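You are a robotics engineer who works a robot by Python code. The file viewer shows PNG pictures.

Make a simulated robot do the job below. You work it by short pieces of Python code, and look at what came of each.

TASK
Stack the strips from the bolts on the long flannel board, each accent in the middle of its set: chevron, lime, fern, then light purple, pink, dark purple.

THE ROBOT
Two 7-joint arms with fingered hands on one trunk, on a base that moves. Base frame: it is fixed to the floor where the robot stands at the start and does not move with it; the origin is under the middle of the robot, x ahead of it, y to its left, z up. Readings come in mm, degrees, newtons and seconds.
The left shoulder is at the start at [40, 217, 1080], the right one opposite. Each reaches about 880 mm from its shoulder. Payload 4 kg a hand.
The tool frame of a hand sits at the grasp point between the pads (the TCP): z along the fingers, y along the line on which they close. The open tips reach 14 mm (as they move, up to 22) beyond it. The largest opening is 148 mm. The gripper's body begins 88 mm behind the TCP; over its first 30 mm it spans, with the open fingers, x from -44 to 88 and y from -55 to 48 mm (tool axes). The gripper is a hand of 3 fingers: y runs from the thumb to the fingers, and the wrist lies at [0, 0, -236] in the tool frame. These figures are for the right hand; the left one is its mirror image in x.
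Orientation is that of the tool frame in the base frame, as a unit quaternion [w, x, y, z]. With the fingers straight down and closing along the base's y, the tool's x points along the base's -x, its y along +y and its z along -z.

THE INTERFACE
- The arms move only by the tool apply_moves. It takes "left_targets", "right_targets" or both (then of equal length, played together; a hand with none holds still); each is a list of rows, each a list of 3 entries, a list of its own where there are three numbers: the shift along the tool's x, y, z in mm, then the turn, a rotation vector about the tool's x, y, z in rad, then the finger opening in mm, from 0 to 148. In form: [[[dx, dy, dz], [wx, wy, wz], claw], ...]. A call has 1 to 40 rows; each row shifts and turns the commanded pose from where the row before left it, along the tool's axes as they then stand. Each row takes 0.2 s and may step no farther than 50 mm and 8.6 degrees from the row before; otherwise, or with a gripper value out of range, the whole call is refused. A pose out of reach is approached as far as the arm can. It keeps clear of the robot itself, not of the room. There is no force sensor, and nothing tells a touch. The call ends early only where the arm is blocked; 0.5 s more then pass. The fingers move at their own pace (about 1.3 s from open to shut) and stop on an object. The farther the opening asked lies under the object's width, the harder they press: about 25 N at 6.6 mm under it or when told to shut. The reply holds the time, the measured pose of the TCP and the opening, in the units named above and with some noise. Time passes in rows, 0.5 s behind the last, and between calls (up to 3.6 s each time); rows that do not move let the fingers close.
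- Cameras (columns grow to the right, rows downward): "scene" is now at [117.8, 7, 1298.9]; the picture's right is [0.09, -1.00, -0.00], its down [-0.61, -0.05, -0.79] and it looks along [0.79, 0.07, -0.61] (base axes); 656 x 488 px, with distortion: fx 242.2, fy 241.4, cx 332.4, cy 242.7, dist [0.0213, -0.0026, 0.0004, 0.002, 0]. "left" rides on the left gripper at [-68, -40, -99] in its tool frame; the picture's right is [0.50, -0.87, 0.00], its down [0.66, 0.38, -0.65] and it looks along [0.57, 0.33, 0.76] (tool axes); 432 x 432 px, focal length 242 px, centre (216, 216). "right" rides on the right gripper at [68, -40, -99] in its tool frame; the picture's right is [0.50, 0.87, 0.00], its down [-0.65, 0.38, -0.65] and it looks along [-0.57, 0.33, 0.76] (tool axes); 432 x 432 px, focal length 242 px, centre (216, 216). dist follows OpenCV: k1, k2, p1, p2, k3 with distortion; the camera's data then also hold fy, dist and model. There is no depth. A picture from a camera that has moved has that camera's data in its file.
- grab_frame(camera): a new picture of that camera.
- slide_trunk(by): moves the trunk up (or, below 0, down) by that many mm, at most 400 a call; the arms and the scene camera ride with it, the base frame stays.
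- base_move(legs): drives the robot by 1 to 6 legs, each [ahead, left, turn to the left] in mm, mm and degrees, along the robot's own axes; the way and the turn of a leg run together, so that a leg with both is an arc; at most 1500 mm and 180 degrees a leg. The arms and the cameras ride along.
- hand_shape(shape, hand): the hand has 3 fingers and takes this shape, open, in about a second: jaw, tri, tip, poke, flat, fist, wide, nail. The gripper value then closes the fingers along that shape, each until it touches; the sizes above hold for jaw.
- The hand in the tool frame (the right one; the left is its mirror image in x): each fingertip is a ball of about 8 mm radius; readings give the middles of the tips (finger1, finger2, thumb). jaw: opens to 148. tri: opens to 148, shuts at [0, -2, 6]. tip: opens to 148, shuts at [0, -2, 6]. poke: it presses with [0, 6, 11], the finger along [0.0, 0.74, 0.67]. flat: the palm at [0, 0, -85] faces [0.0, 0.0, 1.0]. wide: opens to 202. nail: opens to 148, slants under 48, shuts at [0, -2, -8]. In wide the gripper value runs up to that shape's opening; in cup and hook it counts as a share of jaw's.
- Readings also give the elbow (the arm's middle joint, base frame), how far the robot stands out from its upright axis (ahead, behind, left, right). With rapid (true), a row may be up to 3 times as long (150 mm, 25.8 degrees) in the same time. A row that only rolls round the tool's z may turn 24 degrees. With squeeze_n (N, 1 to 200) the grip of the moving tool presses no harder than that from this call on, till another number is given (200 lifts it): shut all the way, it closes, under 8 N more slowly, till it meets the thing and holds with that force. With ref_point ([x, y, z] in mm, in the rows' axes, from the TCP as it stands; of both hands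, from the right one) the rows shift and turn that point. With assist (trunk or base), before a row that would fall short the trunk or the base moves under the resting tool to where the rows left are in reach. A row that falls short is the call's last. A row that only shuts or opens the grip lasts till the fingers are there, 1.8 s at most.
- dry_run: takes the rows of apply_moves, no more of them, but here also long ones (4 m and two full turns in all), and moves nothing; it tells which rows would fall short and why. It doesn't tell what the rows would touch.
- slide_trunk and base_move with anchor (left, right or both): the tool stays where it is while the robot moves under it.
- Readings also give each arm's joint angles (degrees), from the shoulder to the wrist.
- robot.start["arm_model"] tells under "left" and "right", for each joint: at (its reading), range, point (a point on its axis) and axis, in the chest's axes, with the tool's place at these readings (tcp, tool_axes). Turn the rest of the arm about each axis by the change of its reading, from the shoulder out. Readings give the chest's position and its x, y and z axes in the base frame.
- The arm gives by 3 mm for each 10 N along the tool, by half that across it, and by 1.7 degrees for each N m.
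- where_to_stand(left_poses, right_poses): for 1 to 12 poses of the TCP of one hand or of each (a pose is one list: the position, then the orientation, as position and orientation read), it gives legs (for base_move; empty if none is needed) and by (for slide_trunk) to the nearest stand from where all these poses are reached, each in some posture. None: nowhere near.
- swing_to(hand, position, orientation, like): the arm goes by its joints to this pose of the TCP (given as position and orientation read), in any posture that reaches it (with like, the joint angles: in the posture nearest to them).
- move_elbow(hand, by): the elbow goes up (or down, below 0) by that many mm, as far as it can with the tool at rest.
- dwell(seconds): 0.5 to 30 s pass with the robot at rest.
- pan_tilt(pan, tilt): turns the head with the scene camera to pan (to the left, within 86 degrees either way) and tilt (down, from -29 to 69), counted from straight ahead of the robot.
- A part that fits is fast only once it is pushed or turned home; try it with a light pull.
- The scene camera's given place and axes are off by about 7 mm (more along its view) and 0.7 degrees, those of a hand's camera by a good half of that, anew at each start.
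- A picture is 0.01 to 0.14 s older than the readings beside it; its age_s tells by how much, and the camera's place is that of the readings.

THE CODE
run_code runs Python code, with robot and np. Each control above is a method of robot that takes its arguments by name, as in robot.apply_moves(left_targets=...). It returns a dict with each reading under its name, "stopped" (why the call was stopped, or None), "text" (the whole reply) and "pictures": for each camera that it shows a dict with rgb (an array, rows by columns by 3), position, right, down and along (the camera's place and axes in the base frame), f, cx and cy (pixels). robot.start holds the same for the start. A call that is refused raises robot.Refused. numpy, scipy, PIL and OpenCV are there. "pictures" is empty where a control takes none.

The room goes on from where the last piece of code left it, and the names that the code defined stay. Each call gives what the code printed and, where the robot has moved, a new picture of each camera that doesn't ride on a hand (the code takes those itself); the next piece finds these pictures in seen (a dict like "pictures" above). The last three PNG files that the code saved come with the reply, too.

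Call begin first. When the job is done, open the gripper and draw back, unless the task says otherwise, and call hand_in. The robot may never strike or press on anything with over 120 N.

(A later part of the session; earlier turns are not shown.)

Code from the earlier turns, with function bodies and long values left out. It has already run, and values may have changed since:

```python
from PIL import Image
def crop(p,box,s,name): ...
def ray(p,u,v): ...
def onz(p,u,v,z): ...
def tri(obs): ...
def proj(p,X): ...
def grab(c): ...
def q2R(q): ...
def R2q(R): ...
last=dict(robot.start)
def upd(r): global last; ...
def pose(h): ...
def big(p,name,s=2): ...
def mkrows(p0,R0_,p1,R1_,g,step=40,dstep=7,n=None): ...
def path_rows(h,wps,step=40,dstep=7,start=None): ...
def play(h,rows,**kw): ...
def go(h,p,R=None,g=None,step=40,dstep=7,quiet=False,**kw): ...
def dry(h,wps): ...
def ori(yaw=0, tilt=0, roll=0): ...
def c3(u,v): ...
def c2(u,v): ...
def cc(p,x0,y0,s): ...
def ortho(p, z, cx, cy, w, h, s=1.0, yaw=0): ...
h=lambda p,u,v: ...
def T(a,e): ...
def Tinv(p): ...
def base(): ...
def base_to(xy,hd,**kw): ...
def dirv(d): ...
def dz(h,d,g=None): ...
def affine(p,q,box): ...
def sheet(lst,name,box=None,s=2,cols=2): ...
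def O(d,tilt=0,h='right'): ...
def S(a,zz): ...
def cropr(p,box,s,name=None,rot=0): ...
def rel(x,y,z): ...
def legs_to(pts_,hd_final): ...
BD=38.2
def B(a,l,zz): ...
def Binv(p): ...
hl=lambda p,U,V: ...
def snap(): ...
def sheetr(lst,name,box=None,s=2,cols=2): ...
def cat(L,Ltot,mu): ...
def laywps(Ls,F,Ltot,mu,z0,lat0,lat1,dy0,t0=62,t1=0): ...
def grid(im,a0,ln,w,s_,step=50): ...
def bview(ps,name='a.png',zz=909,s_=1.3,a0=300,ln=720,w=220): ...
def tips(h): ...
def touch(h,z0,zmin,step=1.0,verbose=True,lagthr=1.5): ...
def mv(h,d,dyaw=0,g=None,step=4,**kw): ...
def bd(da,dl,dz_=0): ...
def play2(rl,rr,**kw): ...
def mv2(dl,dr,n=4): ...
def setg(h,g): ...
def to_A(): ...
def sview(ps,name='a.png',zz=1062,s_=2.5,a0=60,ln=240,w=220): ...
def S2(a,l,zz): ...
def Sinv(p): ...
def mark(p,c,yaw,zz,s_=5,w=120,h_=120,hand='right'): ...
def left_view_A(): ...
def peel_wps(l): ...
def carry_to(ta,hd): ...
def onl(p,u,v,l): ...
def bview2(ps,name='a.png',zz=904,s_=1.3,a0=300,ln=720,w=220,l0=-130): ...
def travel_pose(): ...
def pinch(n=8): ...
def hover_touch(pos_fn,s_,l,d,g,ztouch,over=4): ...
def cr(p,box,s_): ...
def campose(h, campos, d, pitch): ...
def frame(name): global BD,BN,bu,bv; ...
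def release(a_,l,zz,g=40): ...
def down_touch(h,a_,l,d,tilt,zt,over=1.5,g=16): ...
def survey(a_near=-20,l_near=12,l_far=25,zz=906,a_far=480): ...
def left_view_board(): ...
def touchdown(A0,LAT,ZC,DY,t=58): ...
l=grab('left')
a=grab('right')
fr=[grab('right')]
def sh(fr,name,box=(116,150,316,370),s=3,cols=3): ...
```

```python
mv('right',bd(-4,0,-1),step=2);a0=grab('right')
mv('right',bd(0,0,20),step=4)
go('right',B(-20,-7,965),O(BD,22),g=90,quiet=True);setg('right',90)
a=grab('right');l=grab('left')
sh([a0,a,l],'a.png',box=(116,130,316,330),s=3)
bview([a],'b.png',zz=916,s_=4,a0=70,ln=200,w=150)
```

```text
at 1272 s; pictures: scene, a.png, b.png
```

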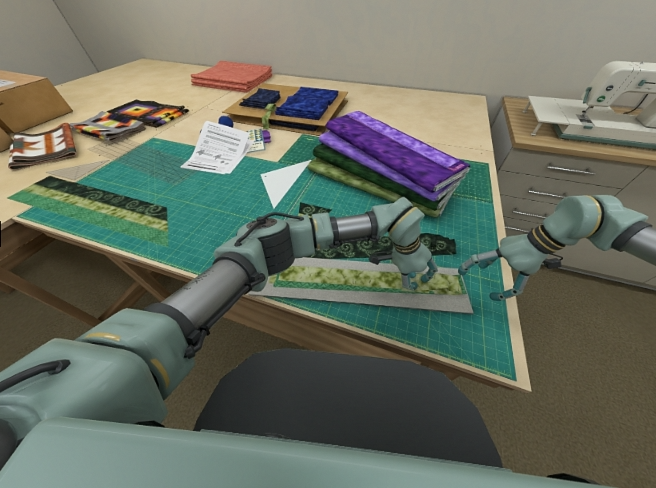

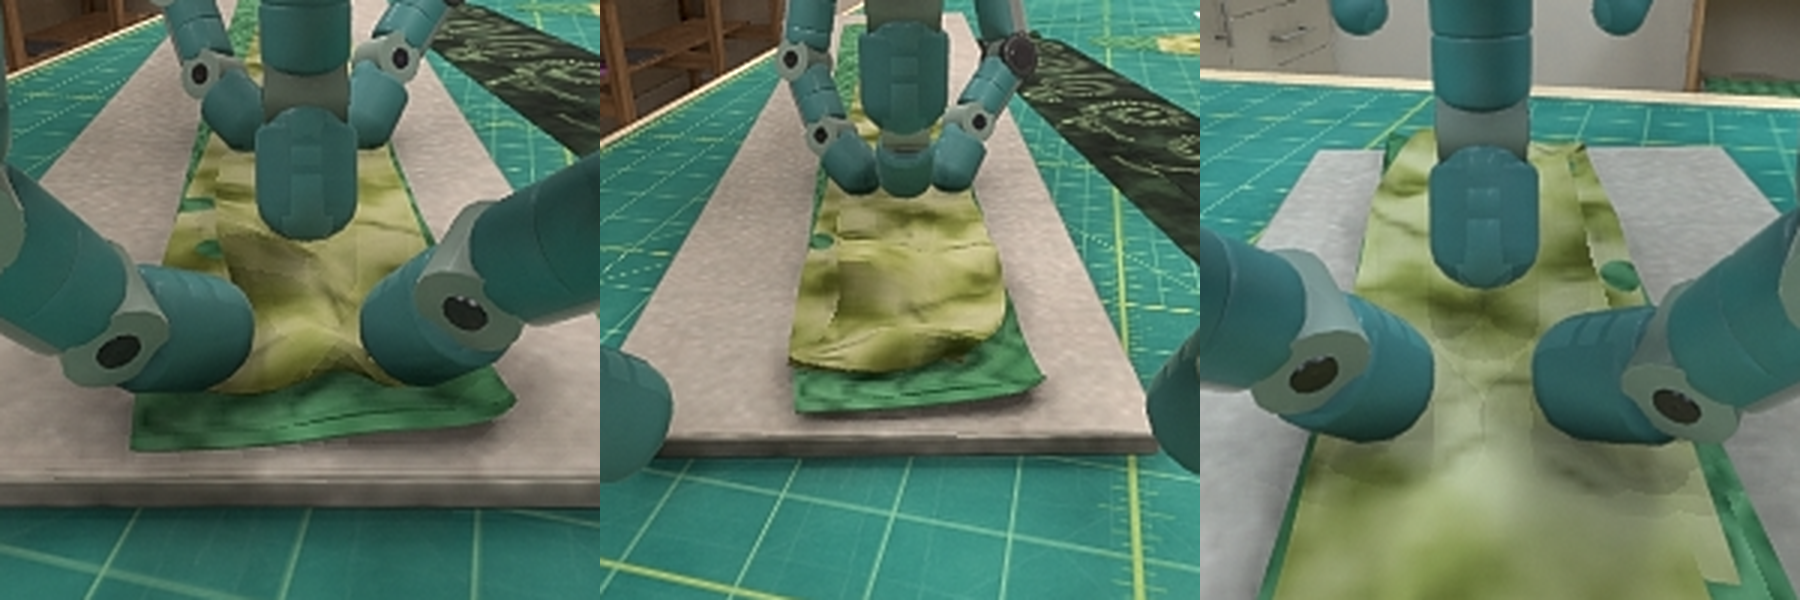

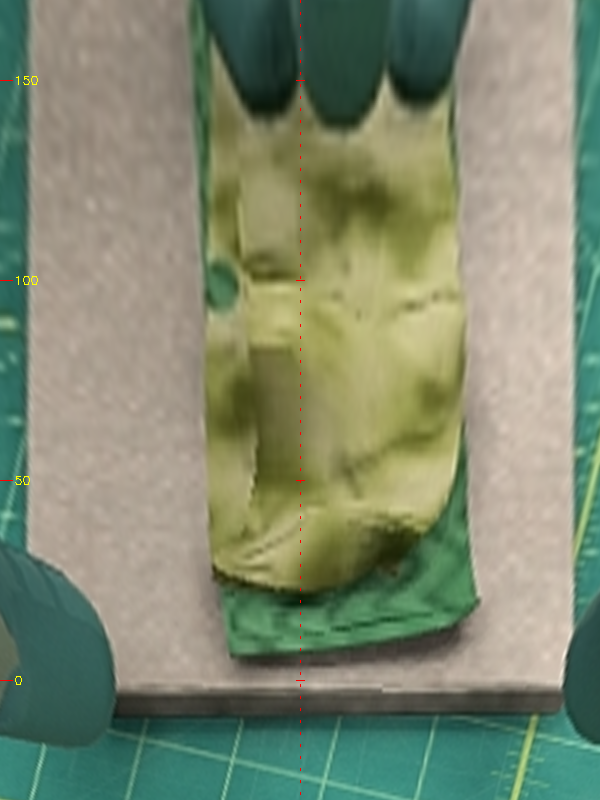

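```python
setg('right',18)
go('right',B(45,-13,960),O(BD,22),step=15,quiet=True)
go('right',B(48,-13,936),O(BD,22),step=5,quiet=True);fr=[grab('right')]
for z_ in (932,930,928.5):
    r=go('right',B(48,-13,z_),O(BD,22),step=3,quiet=True);print(z_,Binv(pose('right')[0]))
fr.append(grab('right'))
for k in range(3):
    go('right',B(42-6*k,-14-k,928.5),O(BD,22),step=2,quiet=True);print(Binv(pose('right')[0]));fr.append(grab('right'))
mv('right',bd(0,0,20),step=4)
go('right',B(-20,-7,965),O(BD,22),g=90,quiet=True);setg('right',90)
a=grab('right');fr.append(a)
sh(fr,'a.png',box=(116,130,316,330),s=3)
bview([a],'b.png',zz=916,s_=4,a0=70,ln=200,w=150)
```

```text
932 [ 48.4 -13.3 929.9]
930 [ 48.2 -12.1 931.7]
928.5 [ 49.8 -13.2 928.8]
[ 41.3 -12.9 928.4]
[ 36.3 -15.6 929.8]
[ 29.3 -17.9 928.5]
at 1287 s; pictures: scene, a.png, b.png
```

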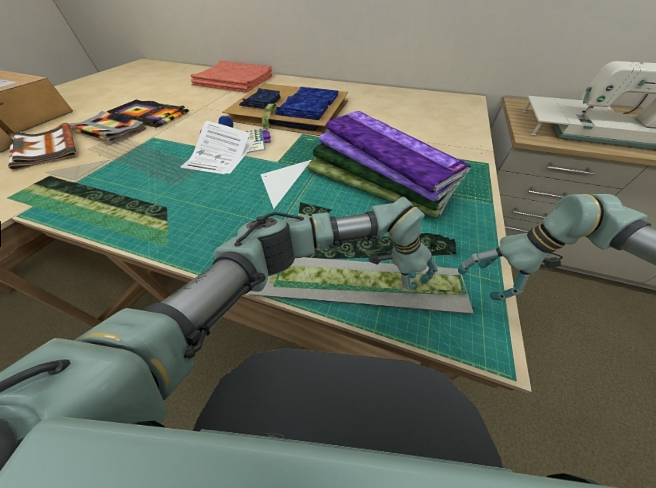

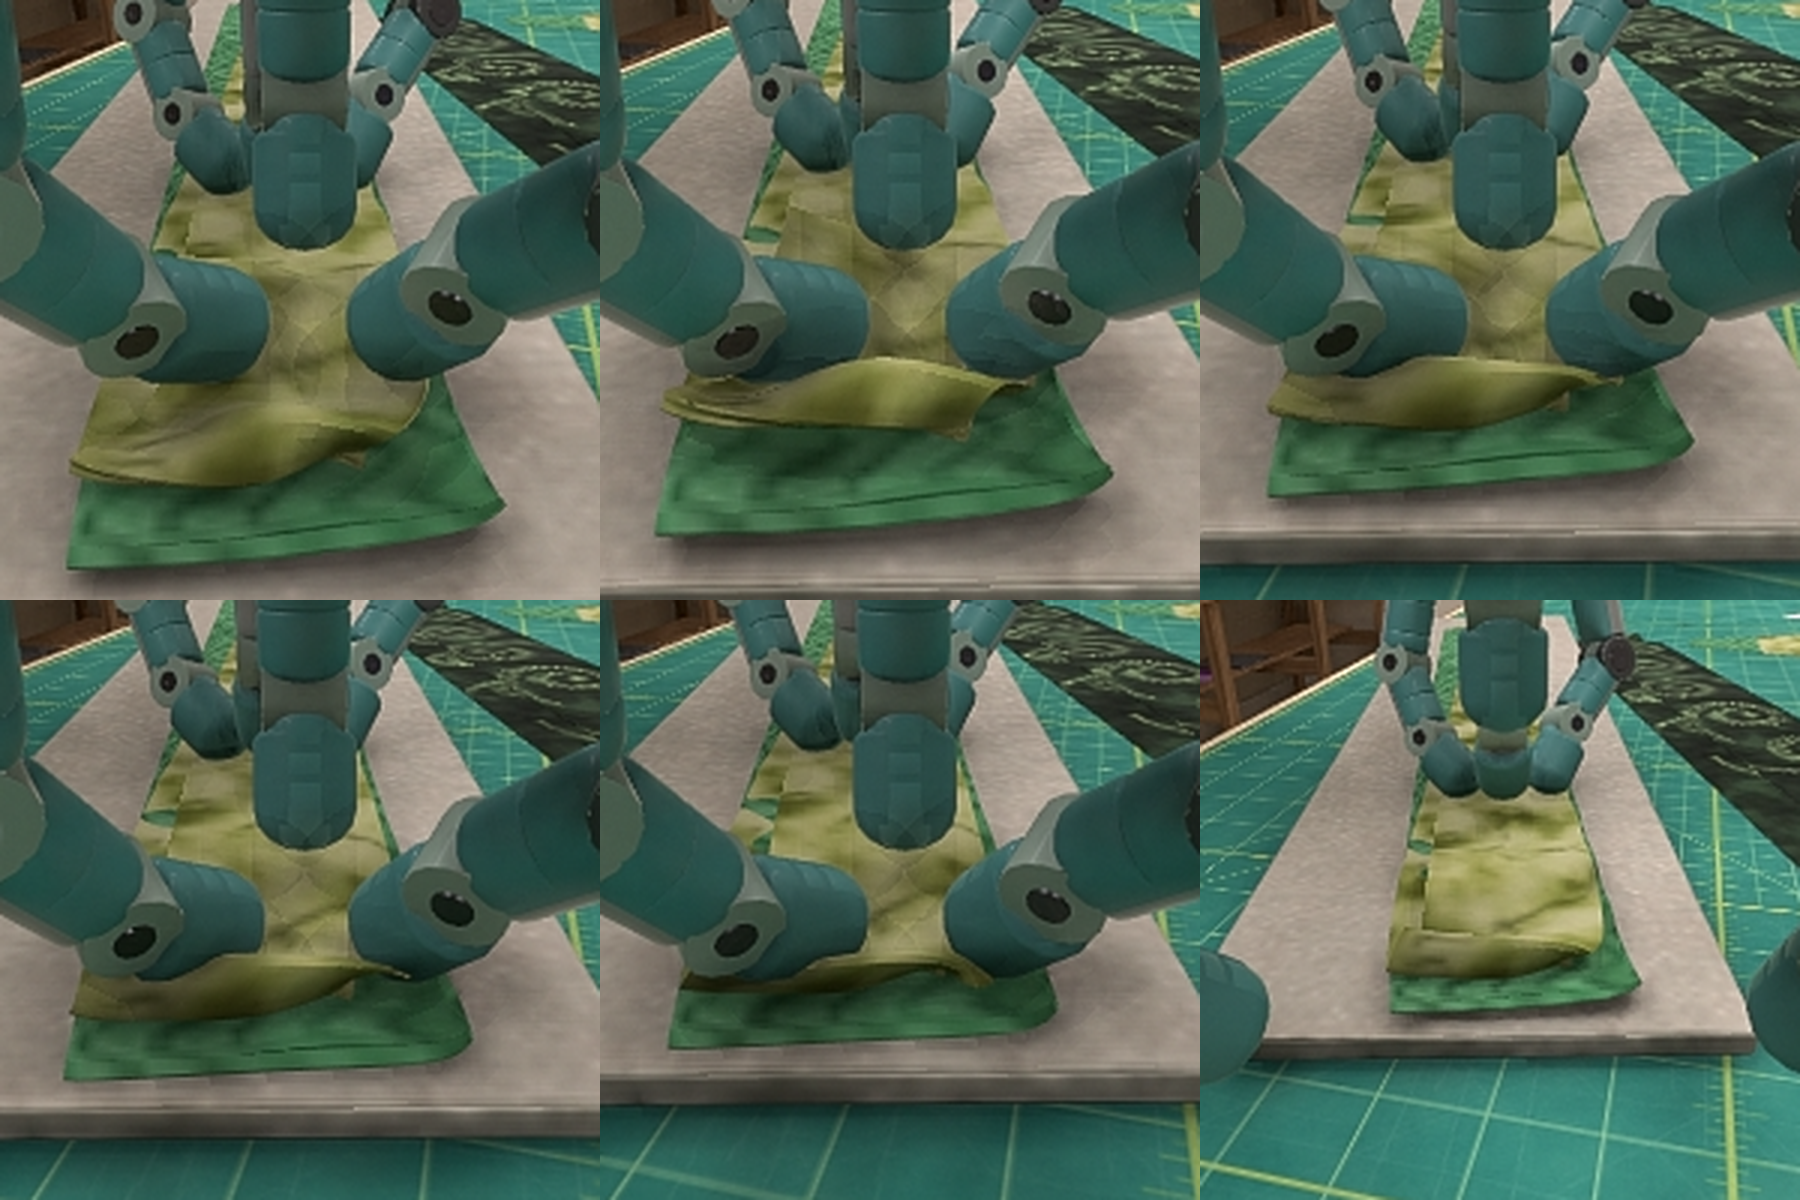

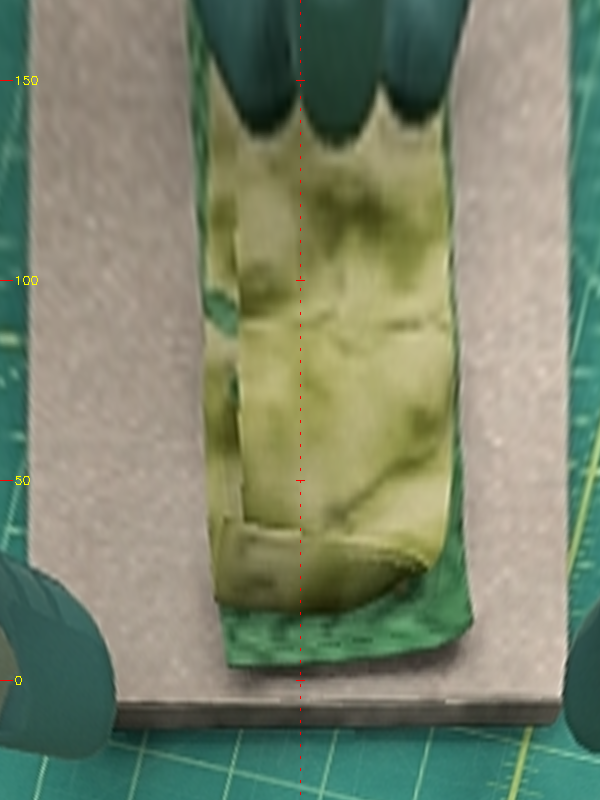

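```python
mv('left',[0,0,12],step=3);mv('left',[0,0,60],step=15)
go('left',B(480,25,1090),O(BD+190,5,'left'),g=120,quiet=True);setg('left',120);l=grab('left')
go('right',B(-20,-7,1000),O(BD,10),g=120,quiet=True);a=grab('right')
bview([l,a,grab('scene')],'a.png',zz=911)
go('right',B(-20,-120,1000),O(BD,10),quiet=True);
print(robot.dry_run(right_targets=path_rows('right',[(B(-20,-150,990),O(BD+6,10)),(B(10,-155,918),O(BD+6,0))],step=150,dstep=25))['text'])
b=grab('right');cropr(b,(100,80,332,312),4,'b.png',180)
bview2([l,b],'c.png',zz=905)
```

```text
every row is in reach
right fingertips at the last pose, as now bent (base frame): [[554.0, -134.0, 910.0], [668.0, -105.0, 910.0], [636.0, -218.0, 910.0]]
at 1295 s; pictures: scene, a.png, b.png, c.png
```

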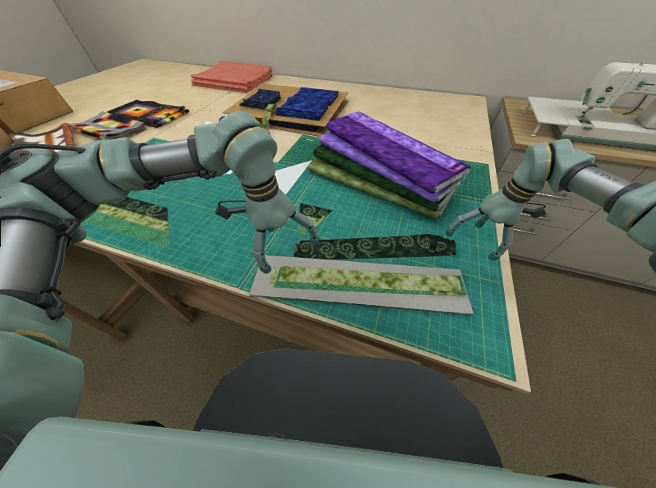

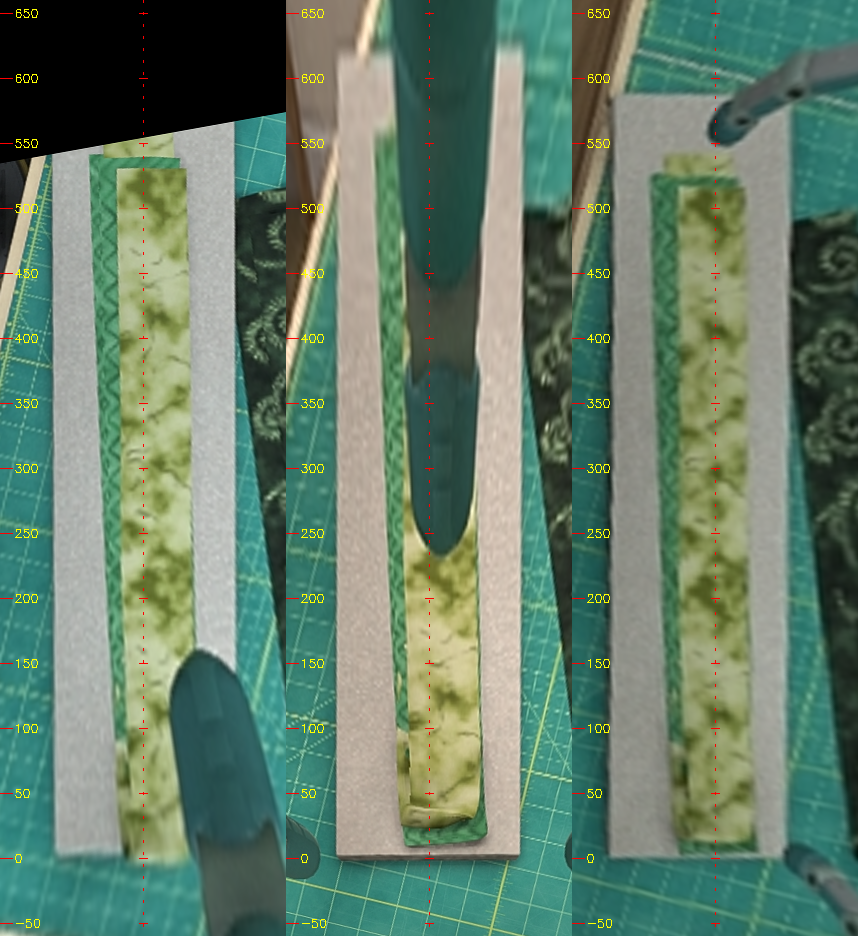

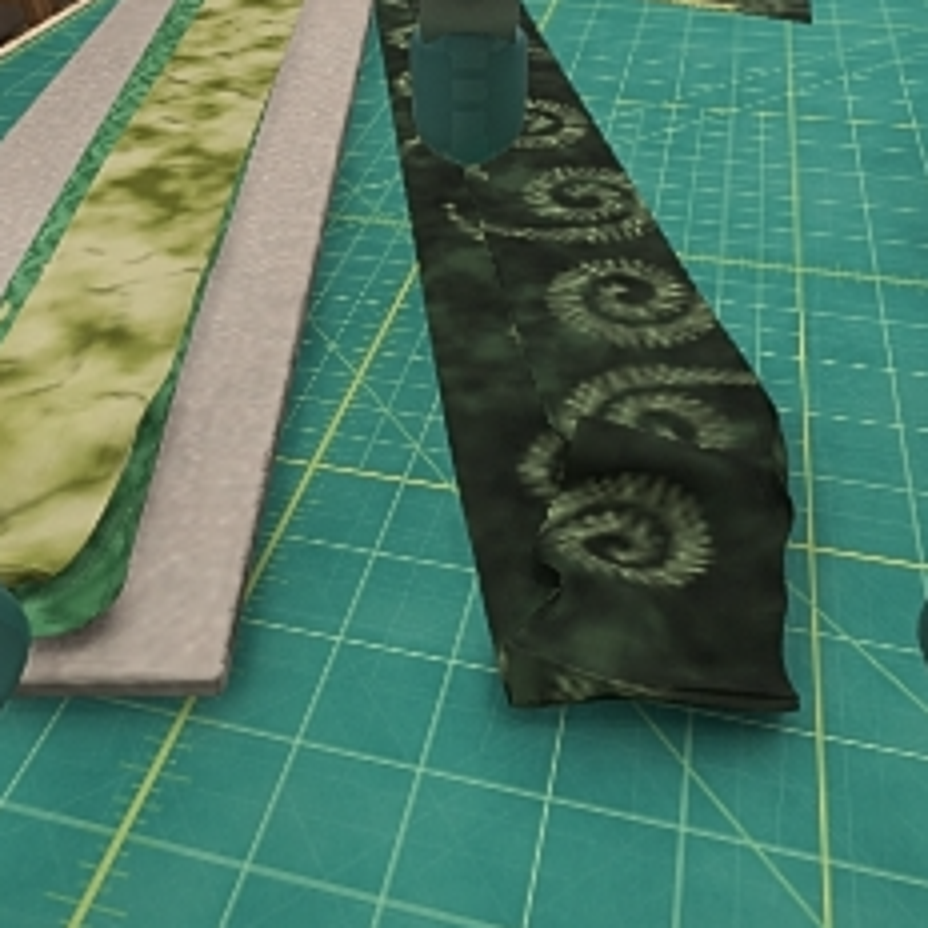

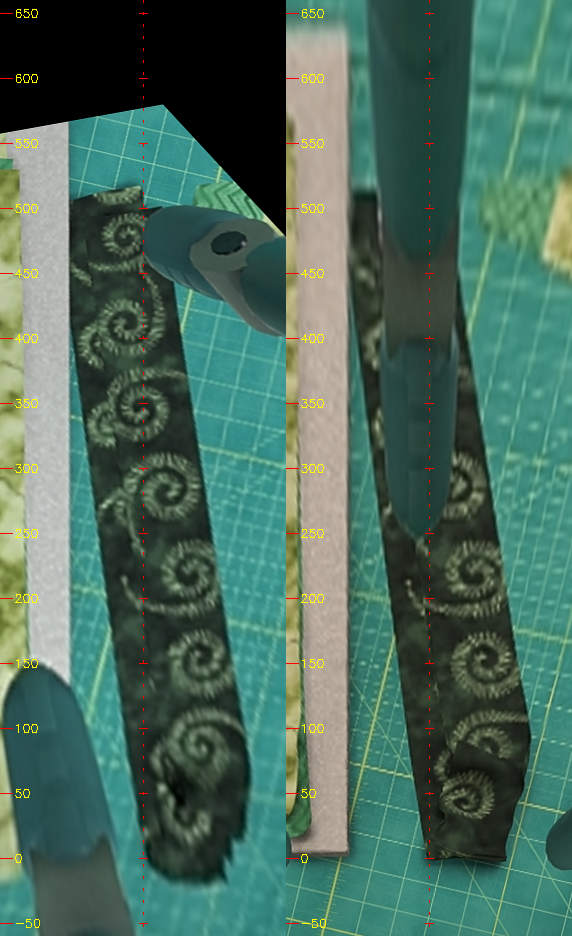

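```python
go('left',B(420,-20,1090),O(BD+200,15,'left'),quiet=True)
go('right',B(-10,-130,985),O(BD,15),g=16,quiet=True);setg('right',16)
dry('right',[(B(115,-168,960),O(BD,18)),(B(115,-168,918),O(BD,18)),(B(145,-155,918),O(BD,18))])
go('right',B(-35,-158,945),O(BD,20),step=15,quiet=True);a=grab('right')
cropr(a,(116,100,316,300),4,'a.png',180)
l=grab('left');big(l,'b.png',2)
```

```text
every row is in reach
right fingertips at the last pose, as now bent (base frame): [[710.0, -61.0, 908.0], [740.0, -57.0, 917.0], [730.0, -88.0, 908.0]]
at 1299 s; pictures: scene, a.png, b.png
```

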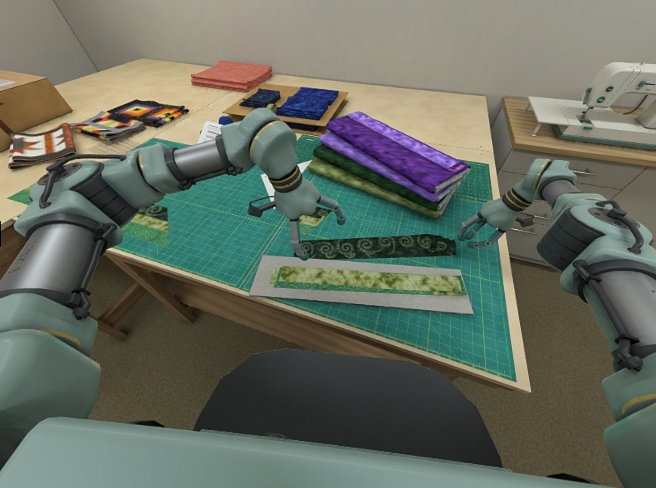

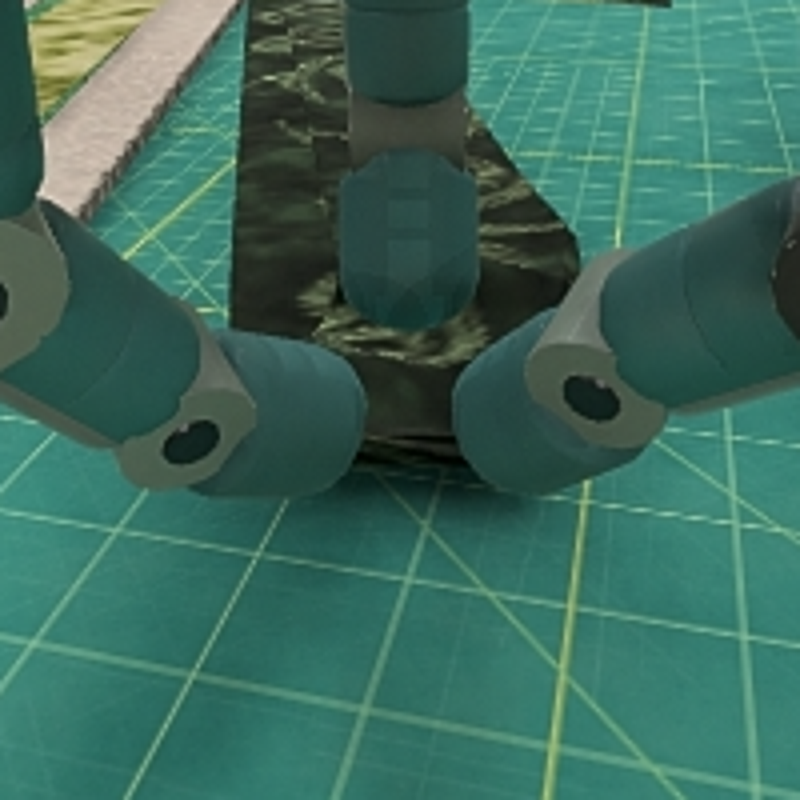

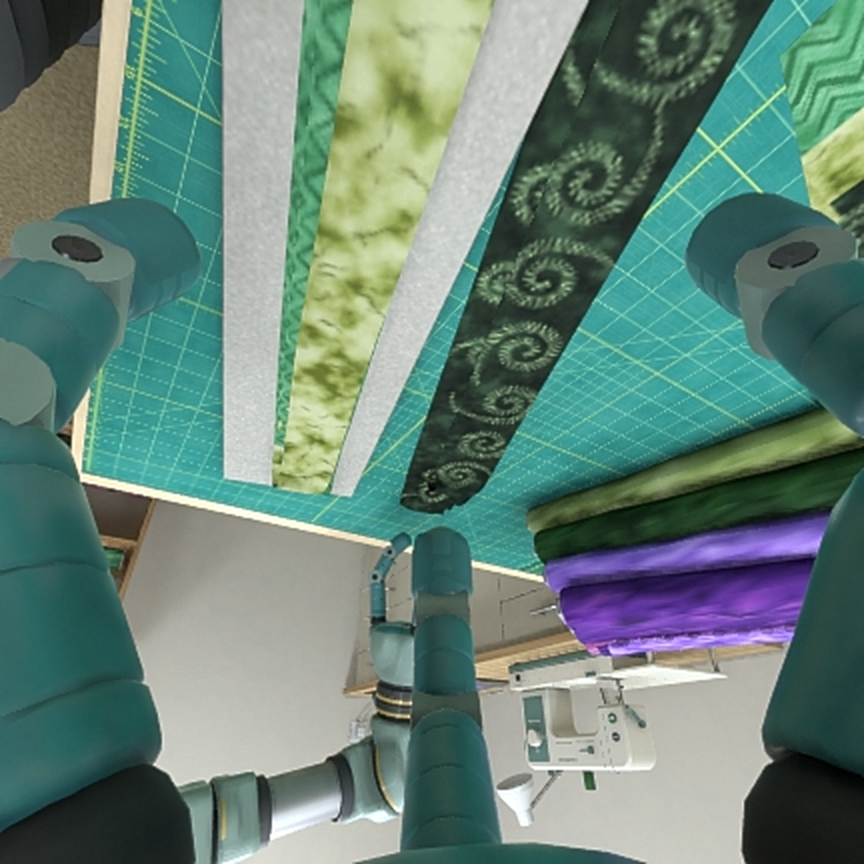

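```python
go('right',B(-20,-160,965),O(BD,18),step=15,quiet=True)
go('right',B(115,-170,965),O(BD,18),step=20)
down_touch('right',115,-170,BD,18,920.5,over=2.5,g=16)
fr=[grab('right')];sc=[grab('scene')]
for k in range(3):
    mv('right',bd(8,3.5,0),step=2);print(Binv(pose('right')[0]));fr.append(grab('right'));sc.append(grab('scene'))
mv('right',[0,0,12],step=3);mv('right',[0,0,35],step=12)
go('right',B(-20,-158,975),O(BD,10),step=20,g=100,quiet=True);setg('right',100);a=grab('right')
sh(fr+[a],'a.png',box=(116,130,316,430),s=2,cols=5)
bview2([a],'b.png',zz=906,s_=4,a0=70,ln=220,w=150,l0=-160)
cropr(a,(116,100,316,300),4,'c.png',180)
```

```text
right at [711.  -96.5 964.6] err [-0.8  3.  -0.4] ang 0.4 open 16.3
right [(924.0, -0.2), (922.5, 0.6), (921.0, 1.2), (919.5, -0.2), (918.0, 1.2)]
[ 120.8 -167.8  921. ]
[ 132.7 -164.3  918.5]
[ 139.6 -161.7  920.4]
at 1317 s; pictures: scene, a.png, b.png, c.png
```

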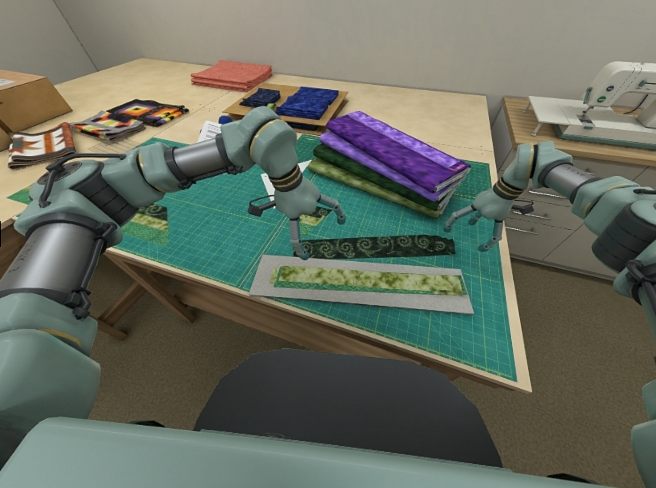

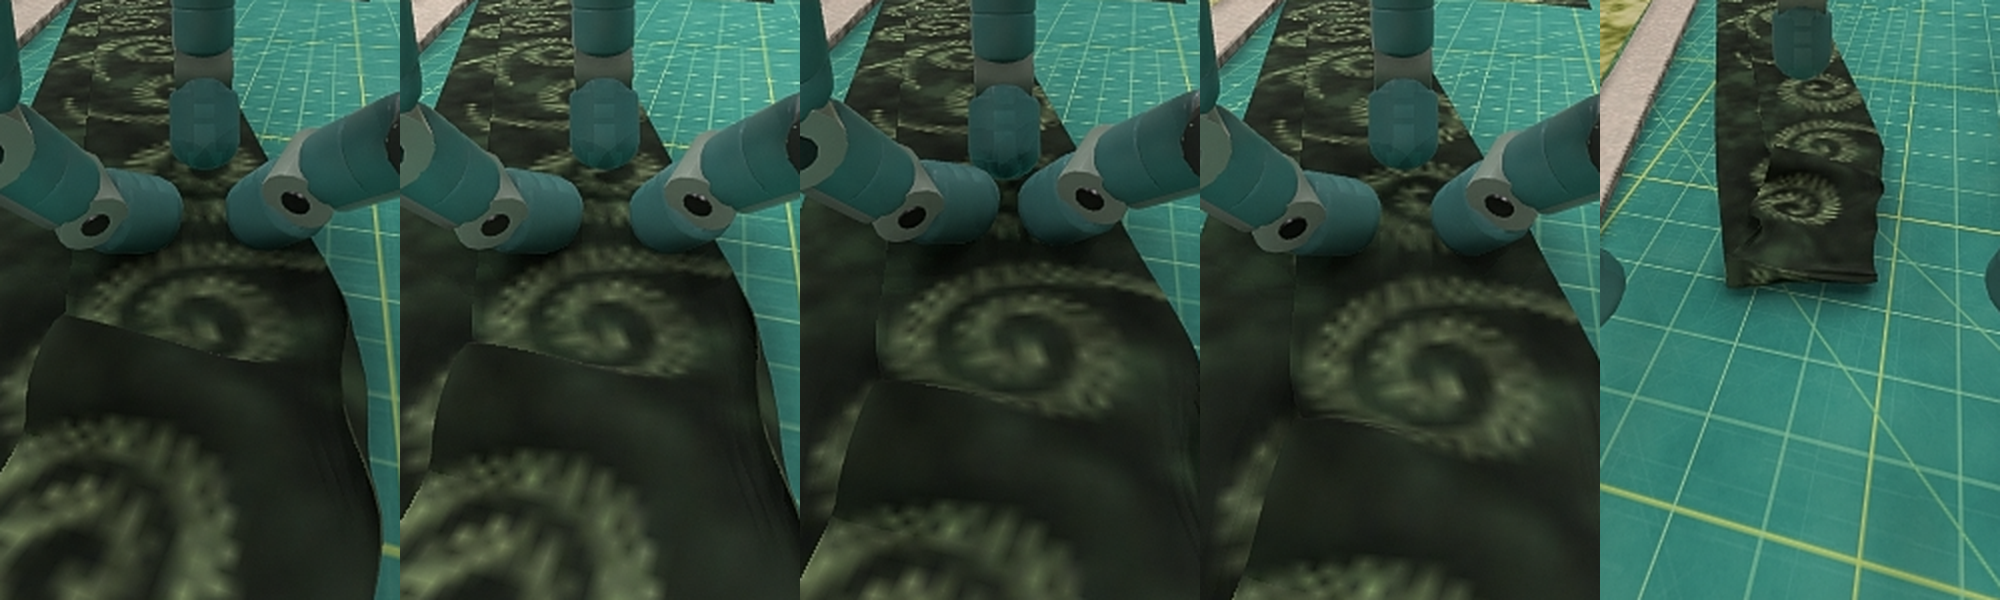

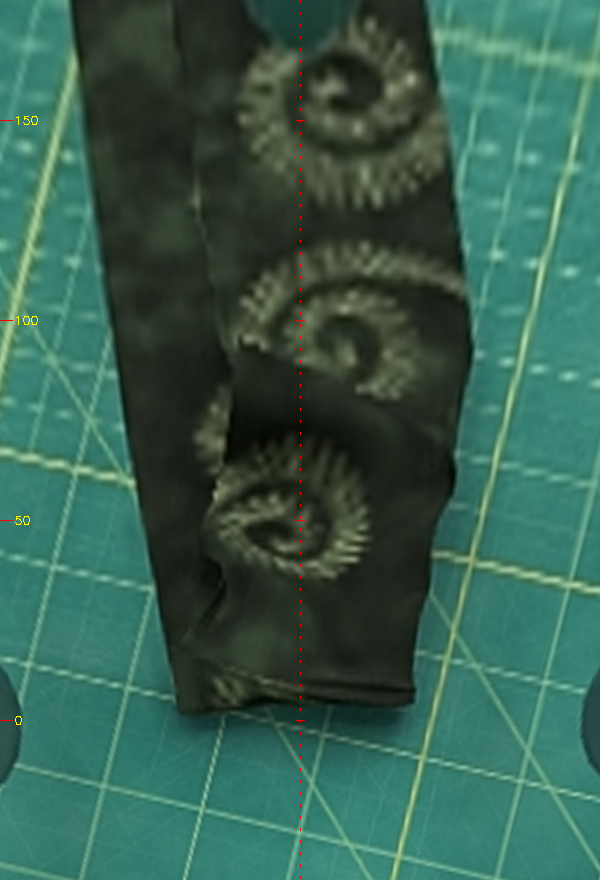

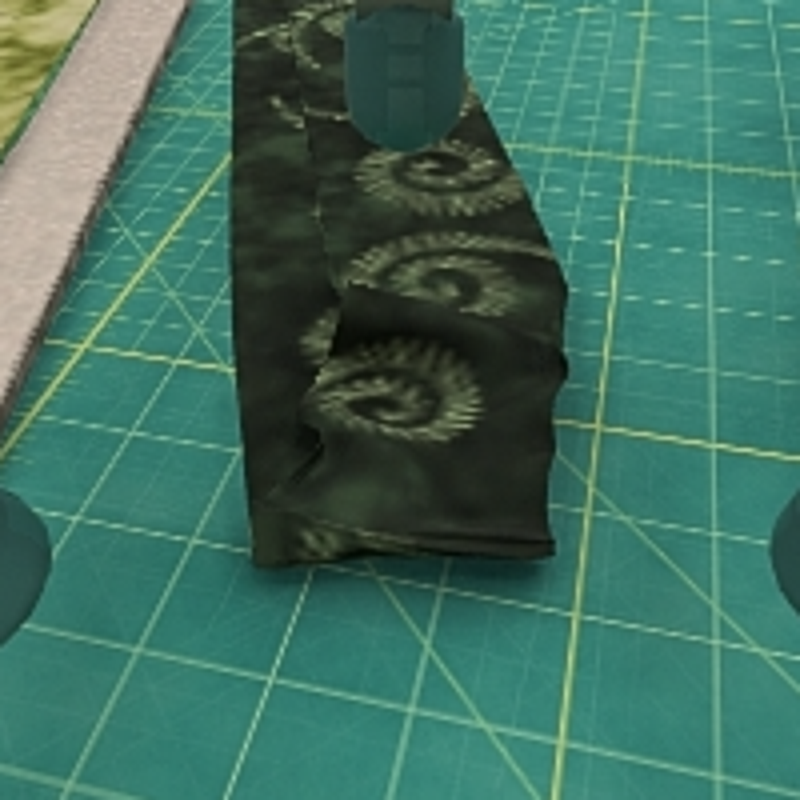

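```python
setg('right',0)
go('right',B(115,-170,965),O(BD,18),step=20)
down_touch('right',115,-172,BD,18,919,over=4,g=0)
fr=[grab('right')]
for k in range(3):
    mv('right',bd(8,3.5,0),step=2);print(Binv(pose('right')[0]),last['right_opening']);fr.append(grab('right'))
sh(fr,'a.png',box=(116,130,316,430),s=2,cols=4)
crop(grab('scene'),(380,210,490,290),8,'b.png')
```

```text
right at [ 712.1 -100.9  965.3] err [ 0.3 -1.4  0.3] ang 0.2 open 0.1
right [(922.5, 1.7), (921.0, 0.0), (919.5, 0.0), (918.0, 0.8), (916.5, 2.2), (915.0, 3.6)]
[ 123.  -168.9  918.1] 0.1
[ 131.  -166.7  917.4] 0.1
[ 139.6 -162.4  917.7] 0.1
at 1333 s; pictures: scene, a.png, b.png
```

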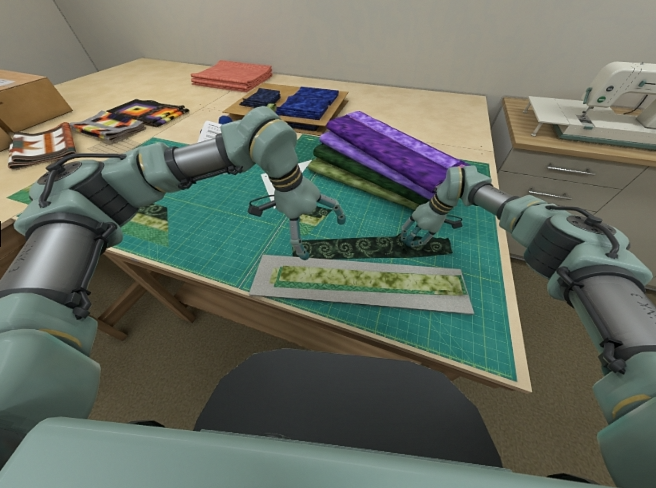

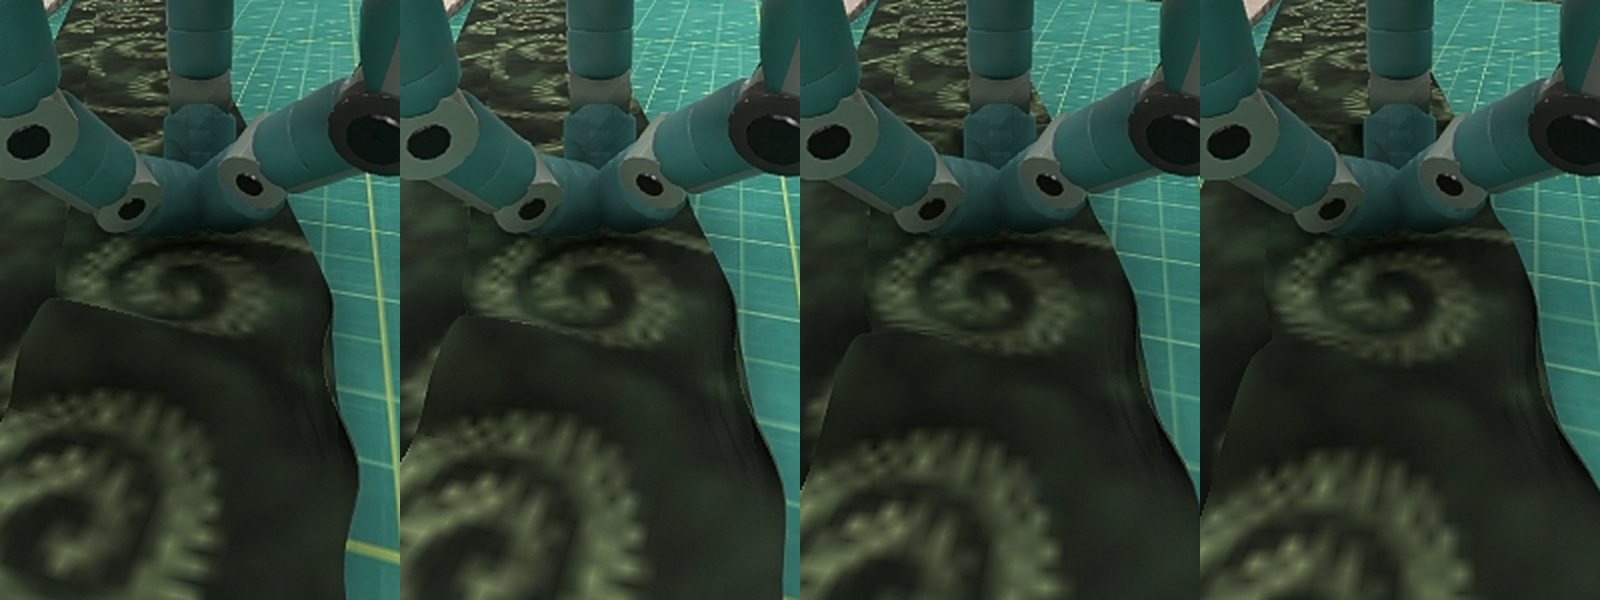

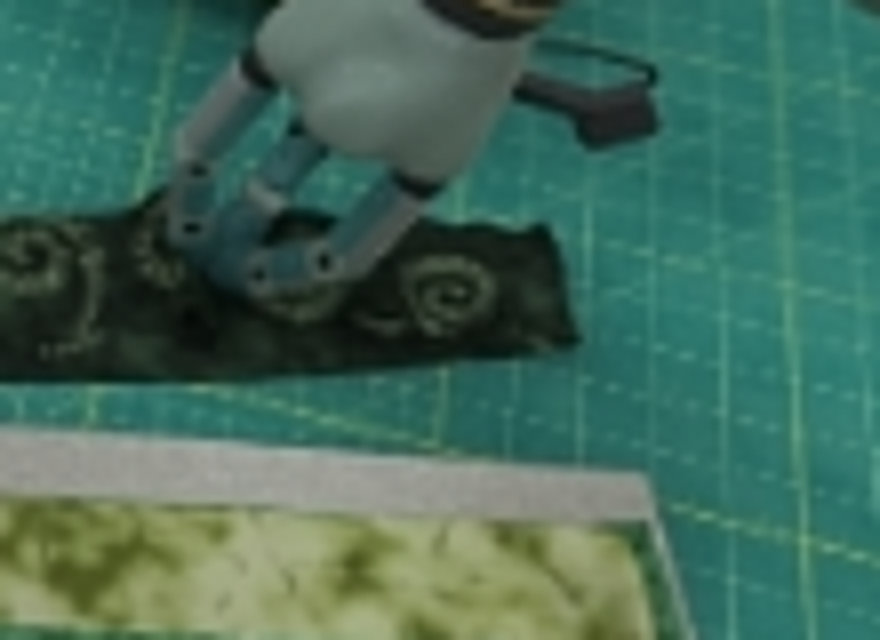

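```python
mv('right',[0,0,14],step=3);mv('right',[0,0,35],step=12)
go('right',B(-10,-158,975),O(BD,10),step=20,g=100,quiet=True);setg('right',100);a=grab('right')
go('right',B(20,-158,990),O(BD,-10),step=20,quiet=True);b=grab('right')
bview2([a,b],'b.png',zz=906,s_=4,a0=100,ln=240,w=150,l0=-160)
sh([a,b],'a.png',box=(116,100,316,300),s=4,cols=2)
```

```text
at 1340 s; pictures: scene, b.png, a.png
```

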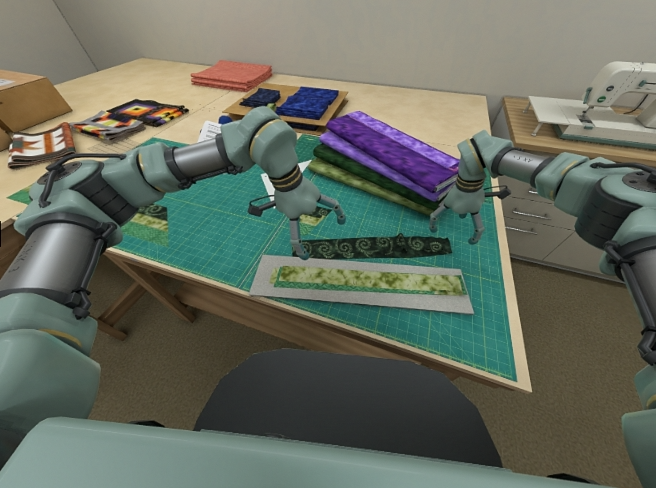

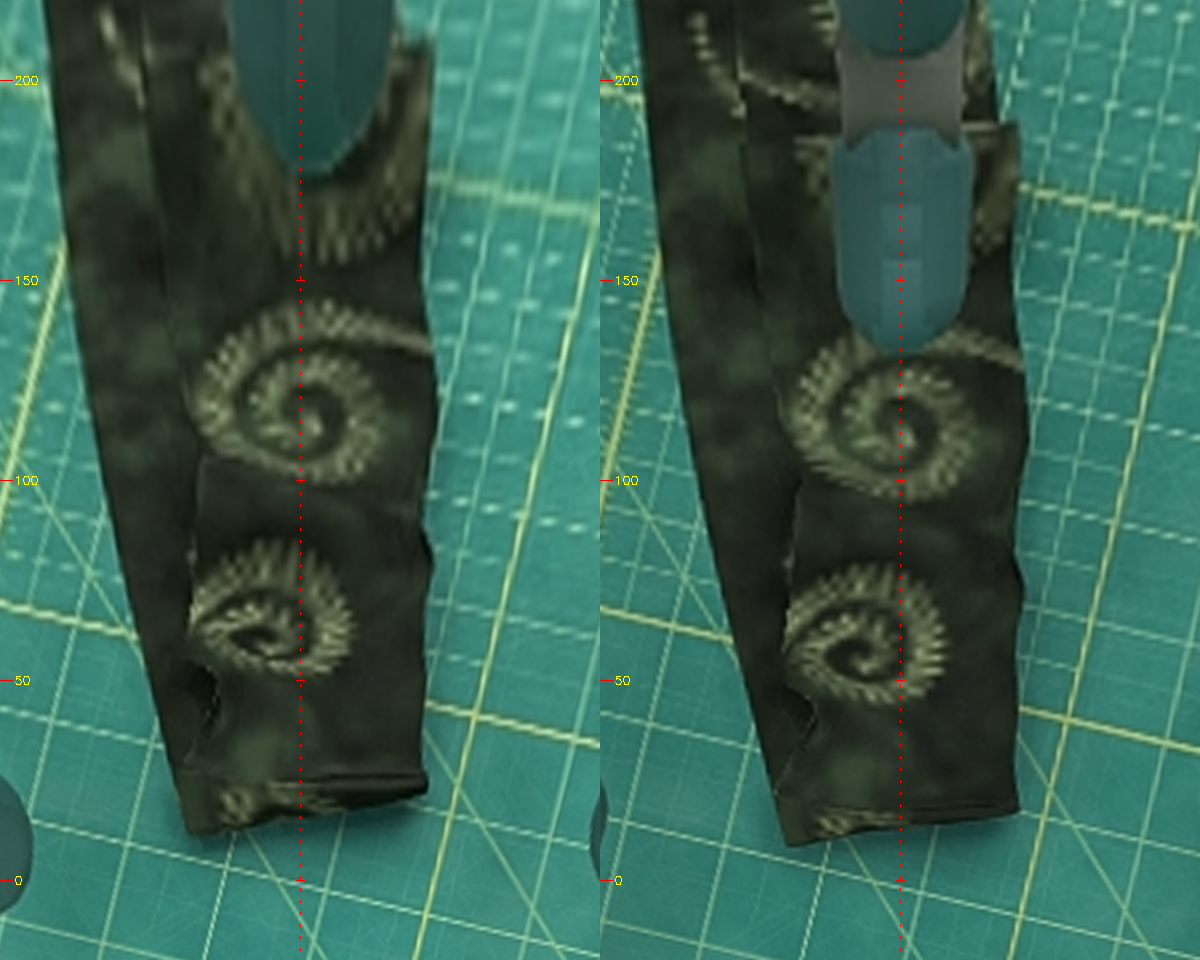

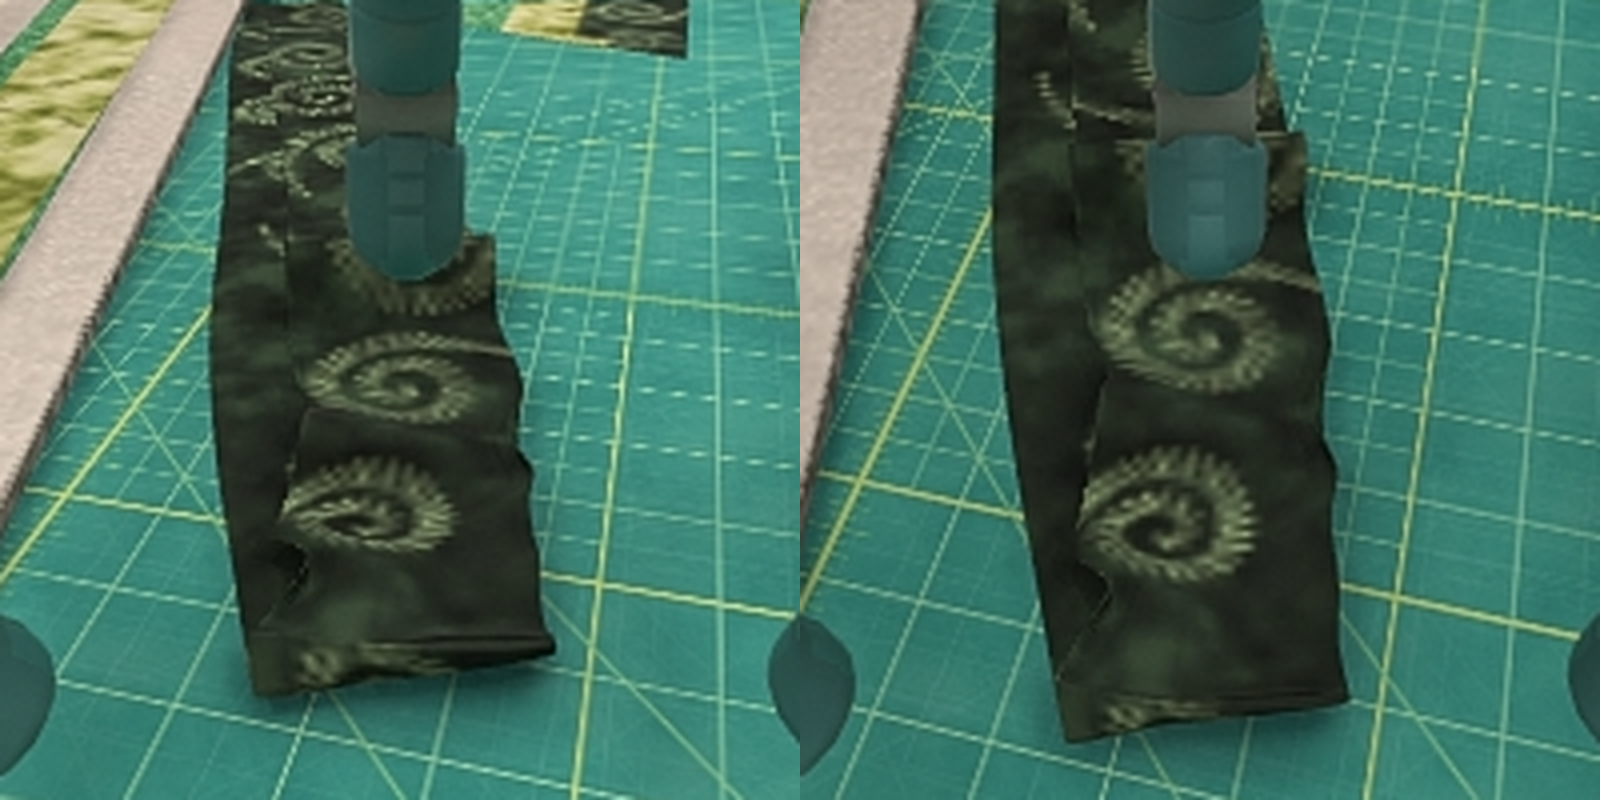

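```python
z_=hover_touch(B,19,-160,BD+7,40,918,over=3.5)
a=grab('right');print([Binv(t) for t in tips('right')])
cropr(a,(116,130,316,330),4,'a.png',180)
```

```text
right at [ 631.2 -151.   924.6] err [ 1.  -0.   2.6] ang 0.6 open 39.8
921.0 lag 1.6 scale 0.9 [0. 0. 0.] 39.8
920.0 lag 1.6 scale 0.86 [0. 0. 0.] 39.8
919.0 lag 2.4 scale 0.82 [0. 0. 0.] 39.8
918.0 lag 3.1 scale 0.18 [0. 0. 0.] 39.8
[array([   3.1, -138.7,  914.7]), array([  46.9, -157.9,  914.8]), array([   8.5, -187.4,  916.4])]
at 1346 s; pictures: scene, a.png
```

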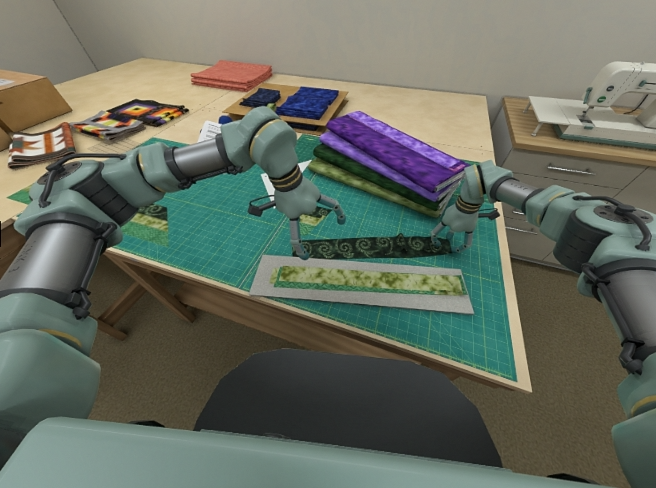

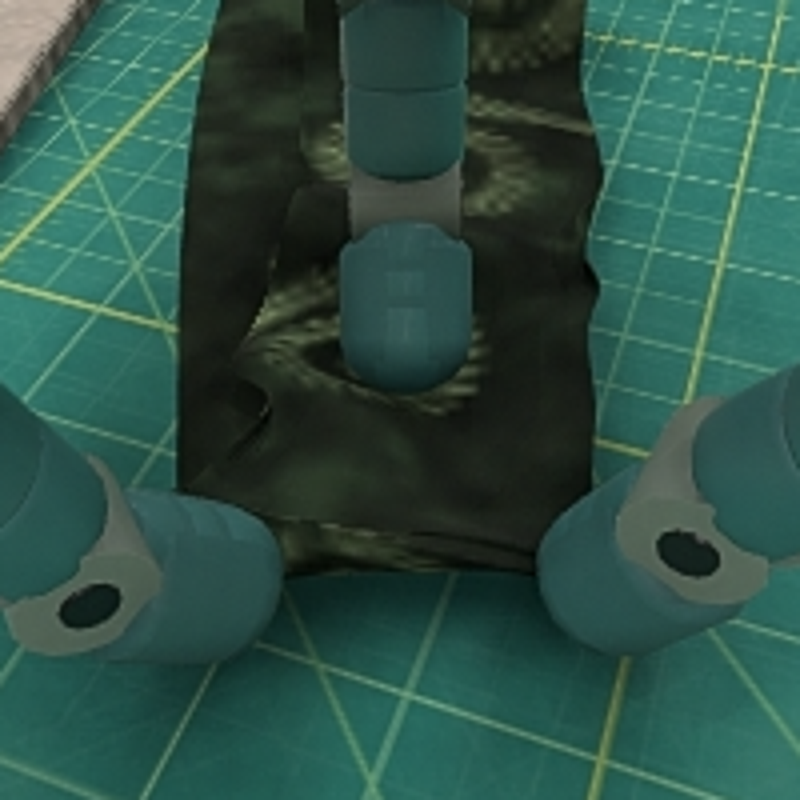

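```python
z_=touch('right',918,916,lagthr=4)
pinch(10)
```

```text
917.0 lag 1.1 scale 1.11 [0. 0. 0.] 39.8
916.0 lag 2.0 scale -0.02 [0. 0. 0.] 39.8
[629.8, -151.3, 917.6] 21.3 [[16.9, 9.0, 6.2], [-17.7, 10.1, 6.2], [-0.4, -17.9, 5.7]]
[630.3, -152.6, 919.4] 0.1 [[10.6, 5.4, 8.0], [-8.5, 4.5, 4.8], [0.0, -9.2, 7.6]]
[629.0, -151.1, 929.3] 0.1 [[10.6, 5.4, 8.0], [-8.5, 4.5, 4.8], [0.0, -9.2, 7.6]]
[631.8, -151.2, 950.7] 0.1 [[10.6, 5.4, 8.0], [-8.5, 4.5, 4.8], [0.0, -9.2, 7.6]]
at 1352 s; pictures: scene, a.png
```

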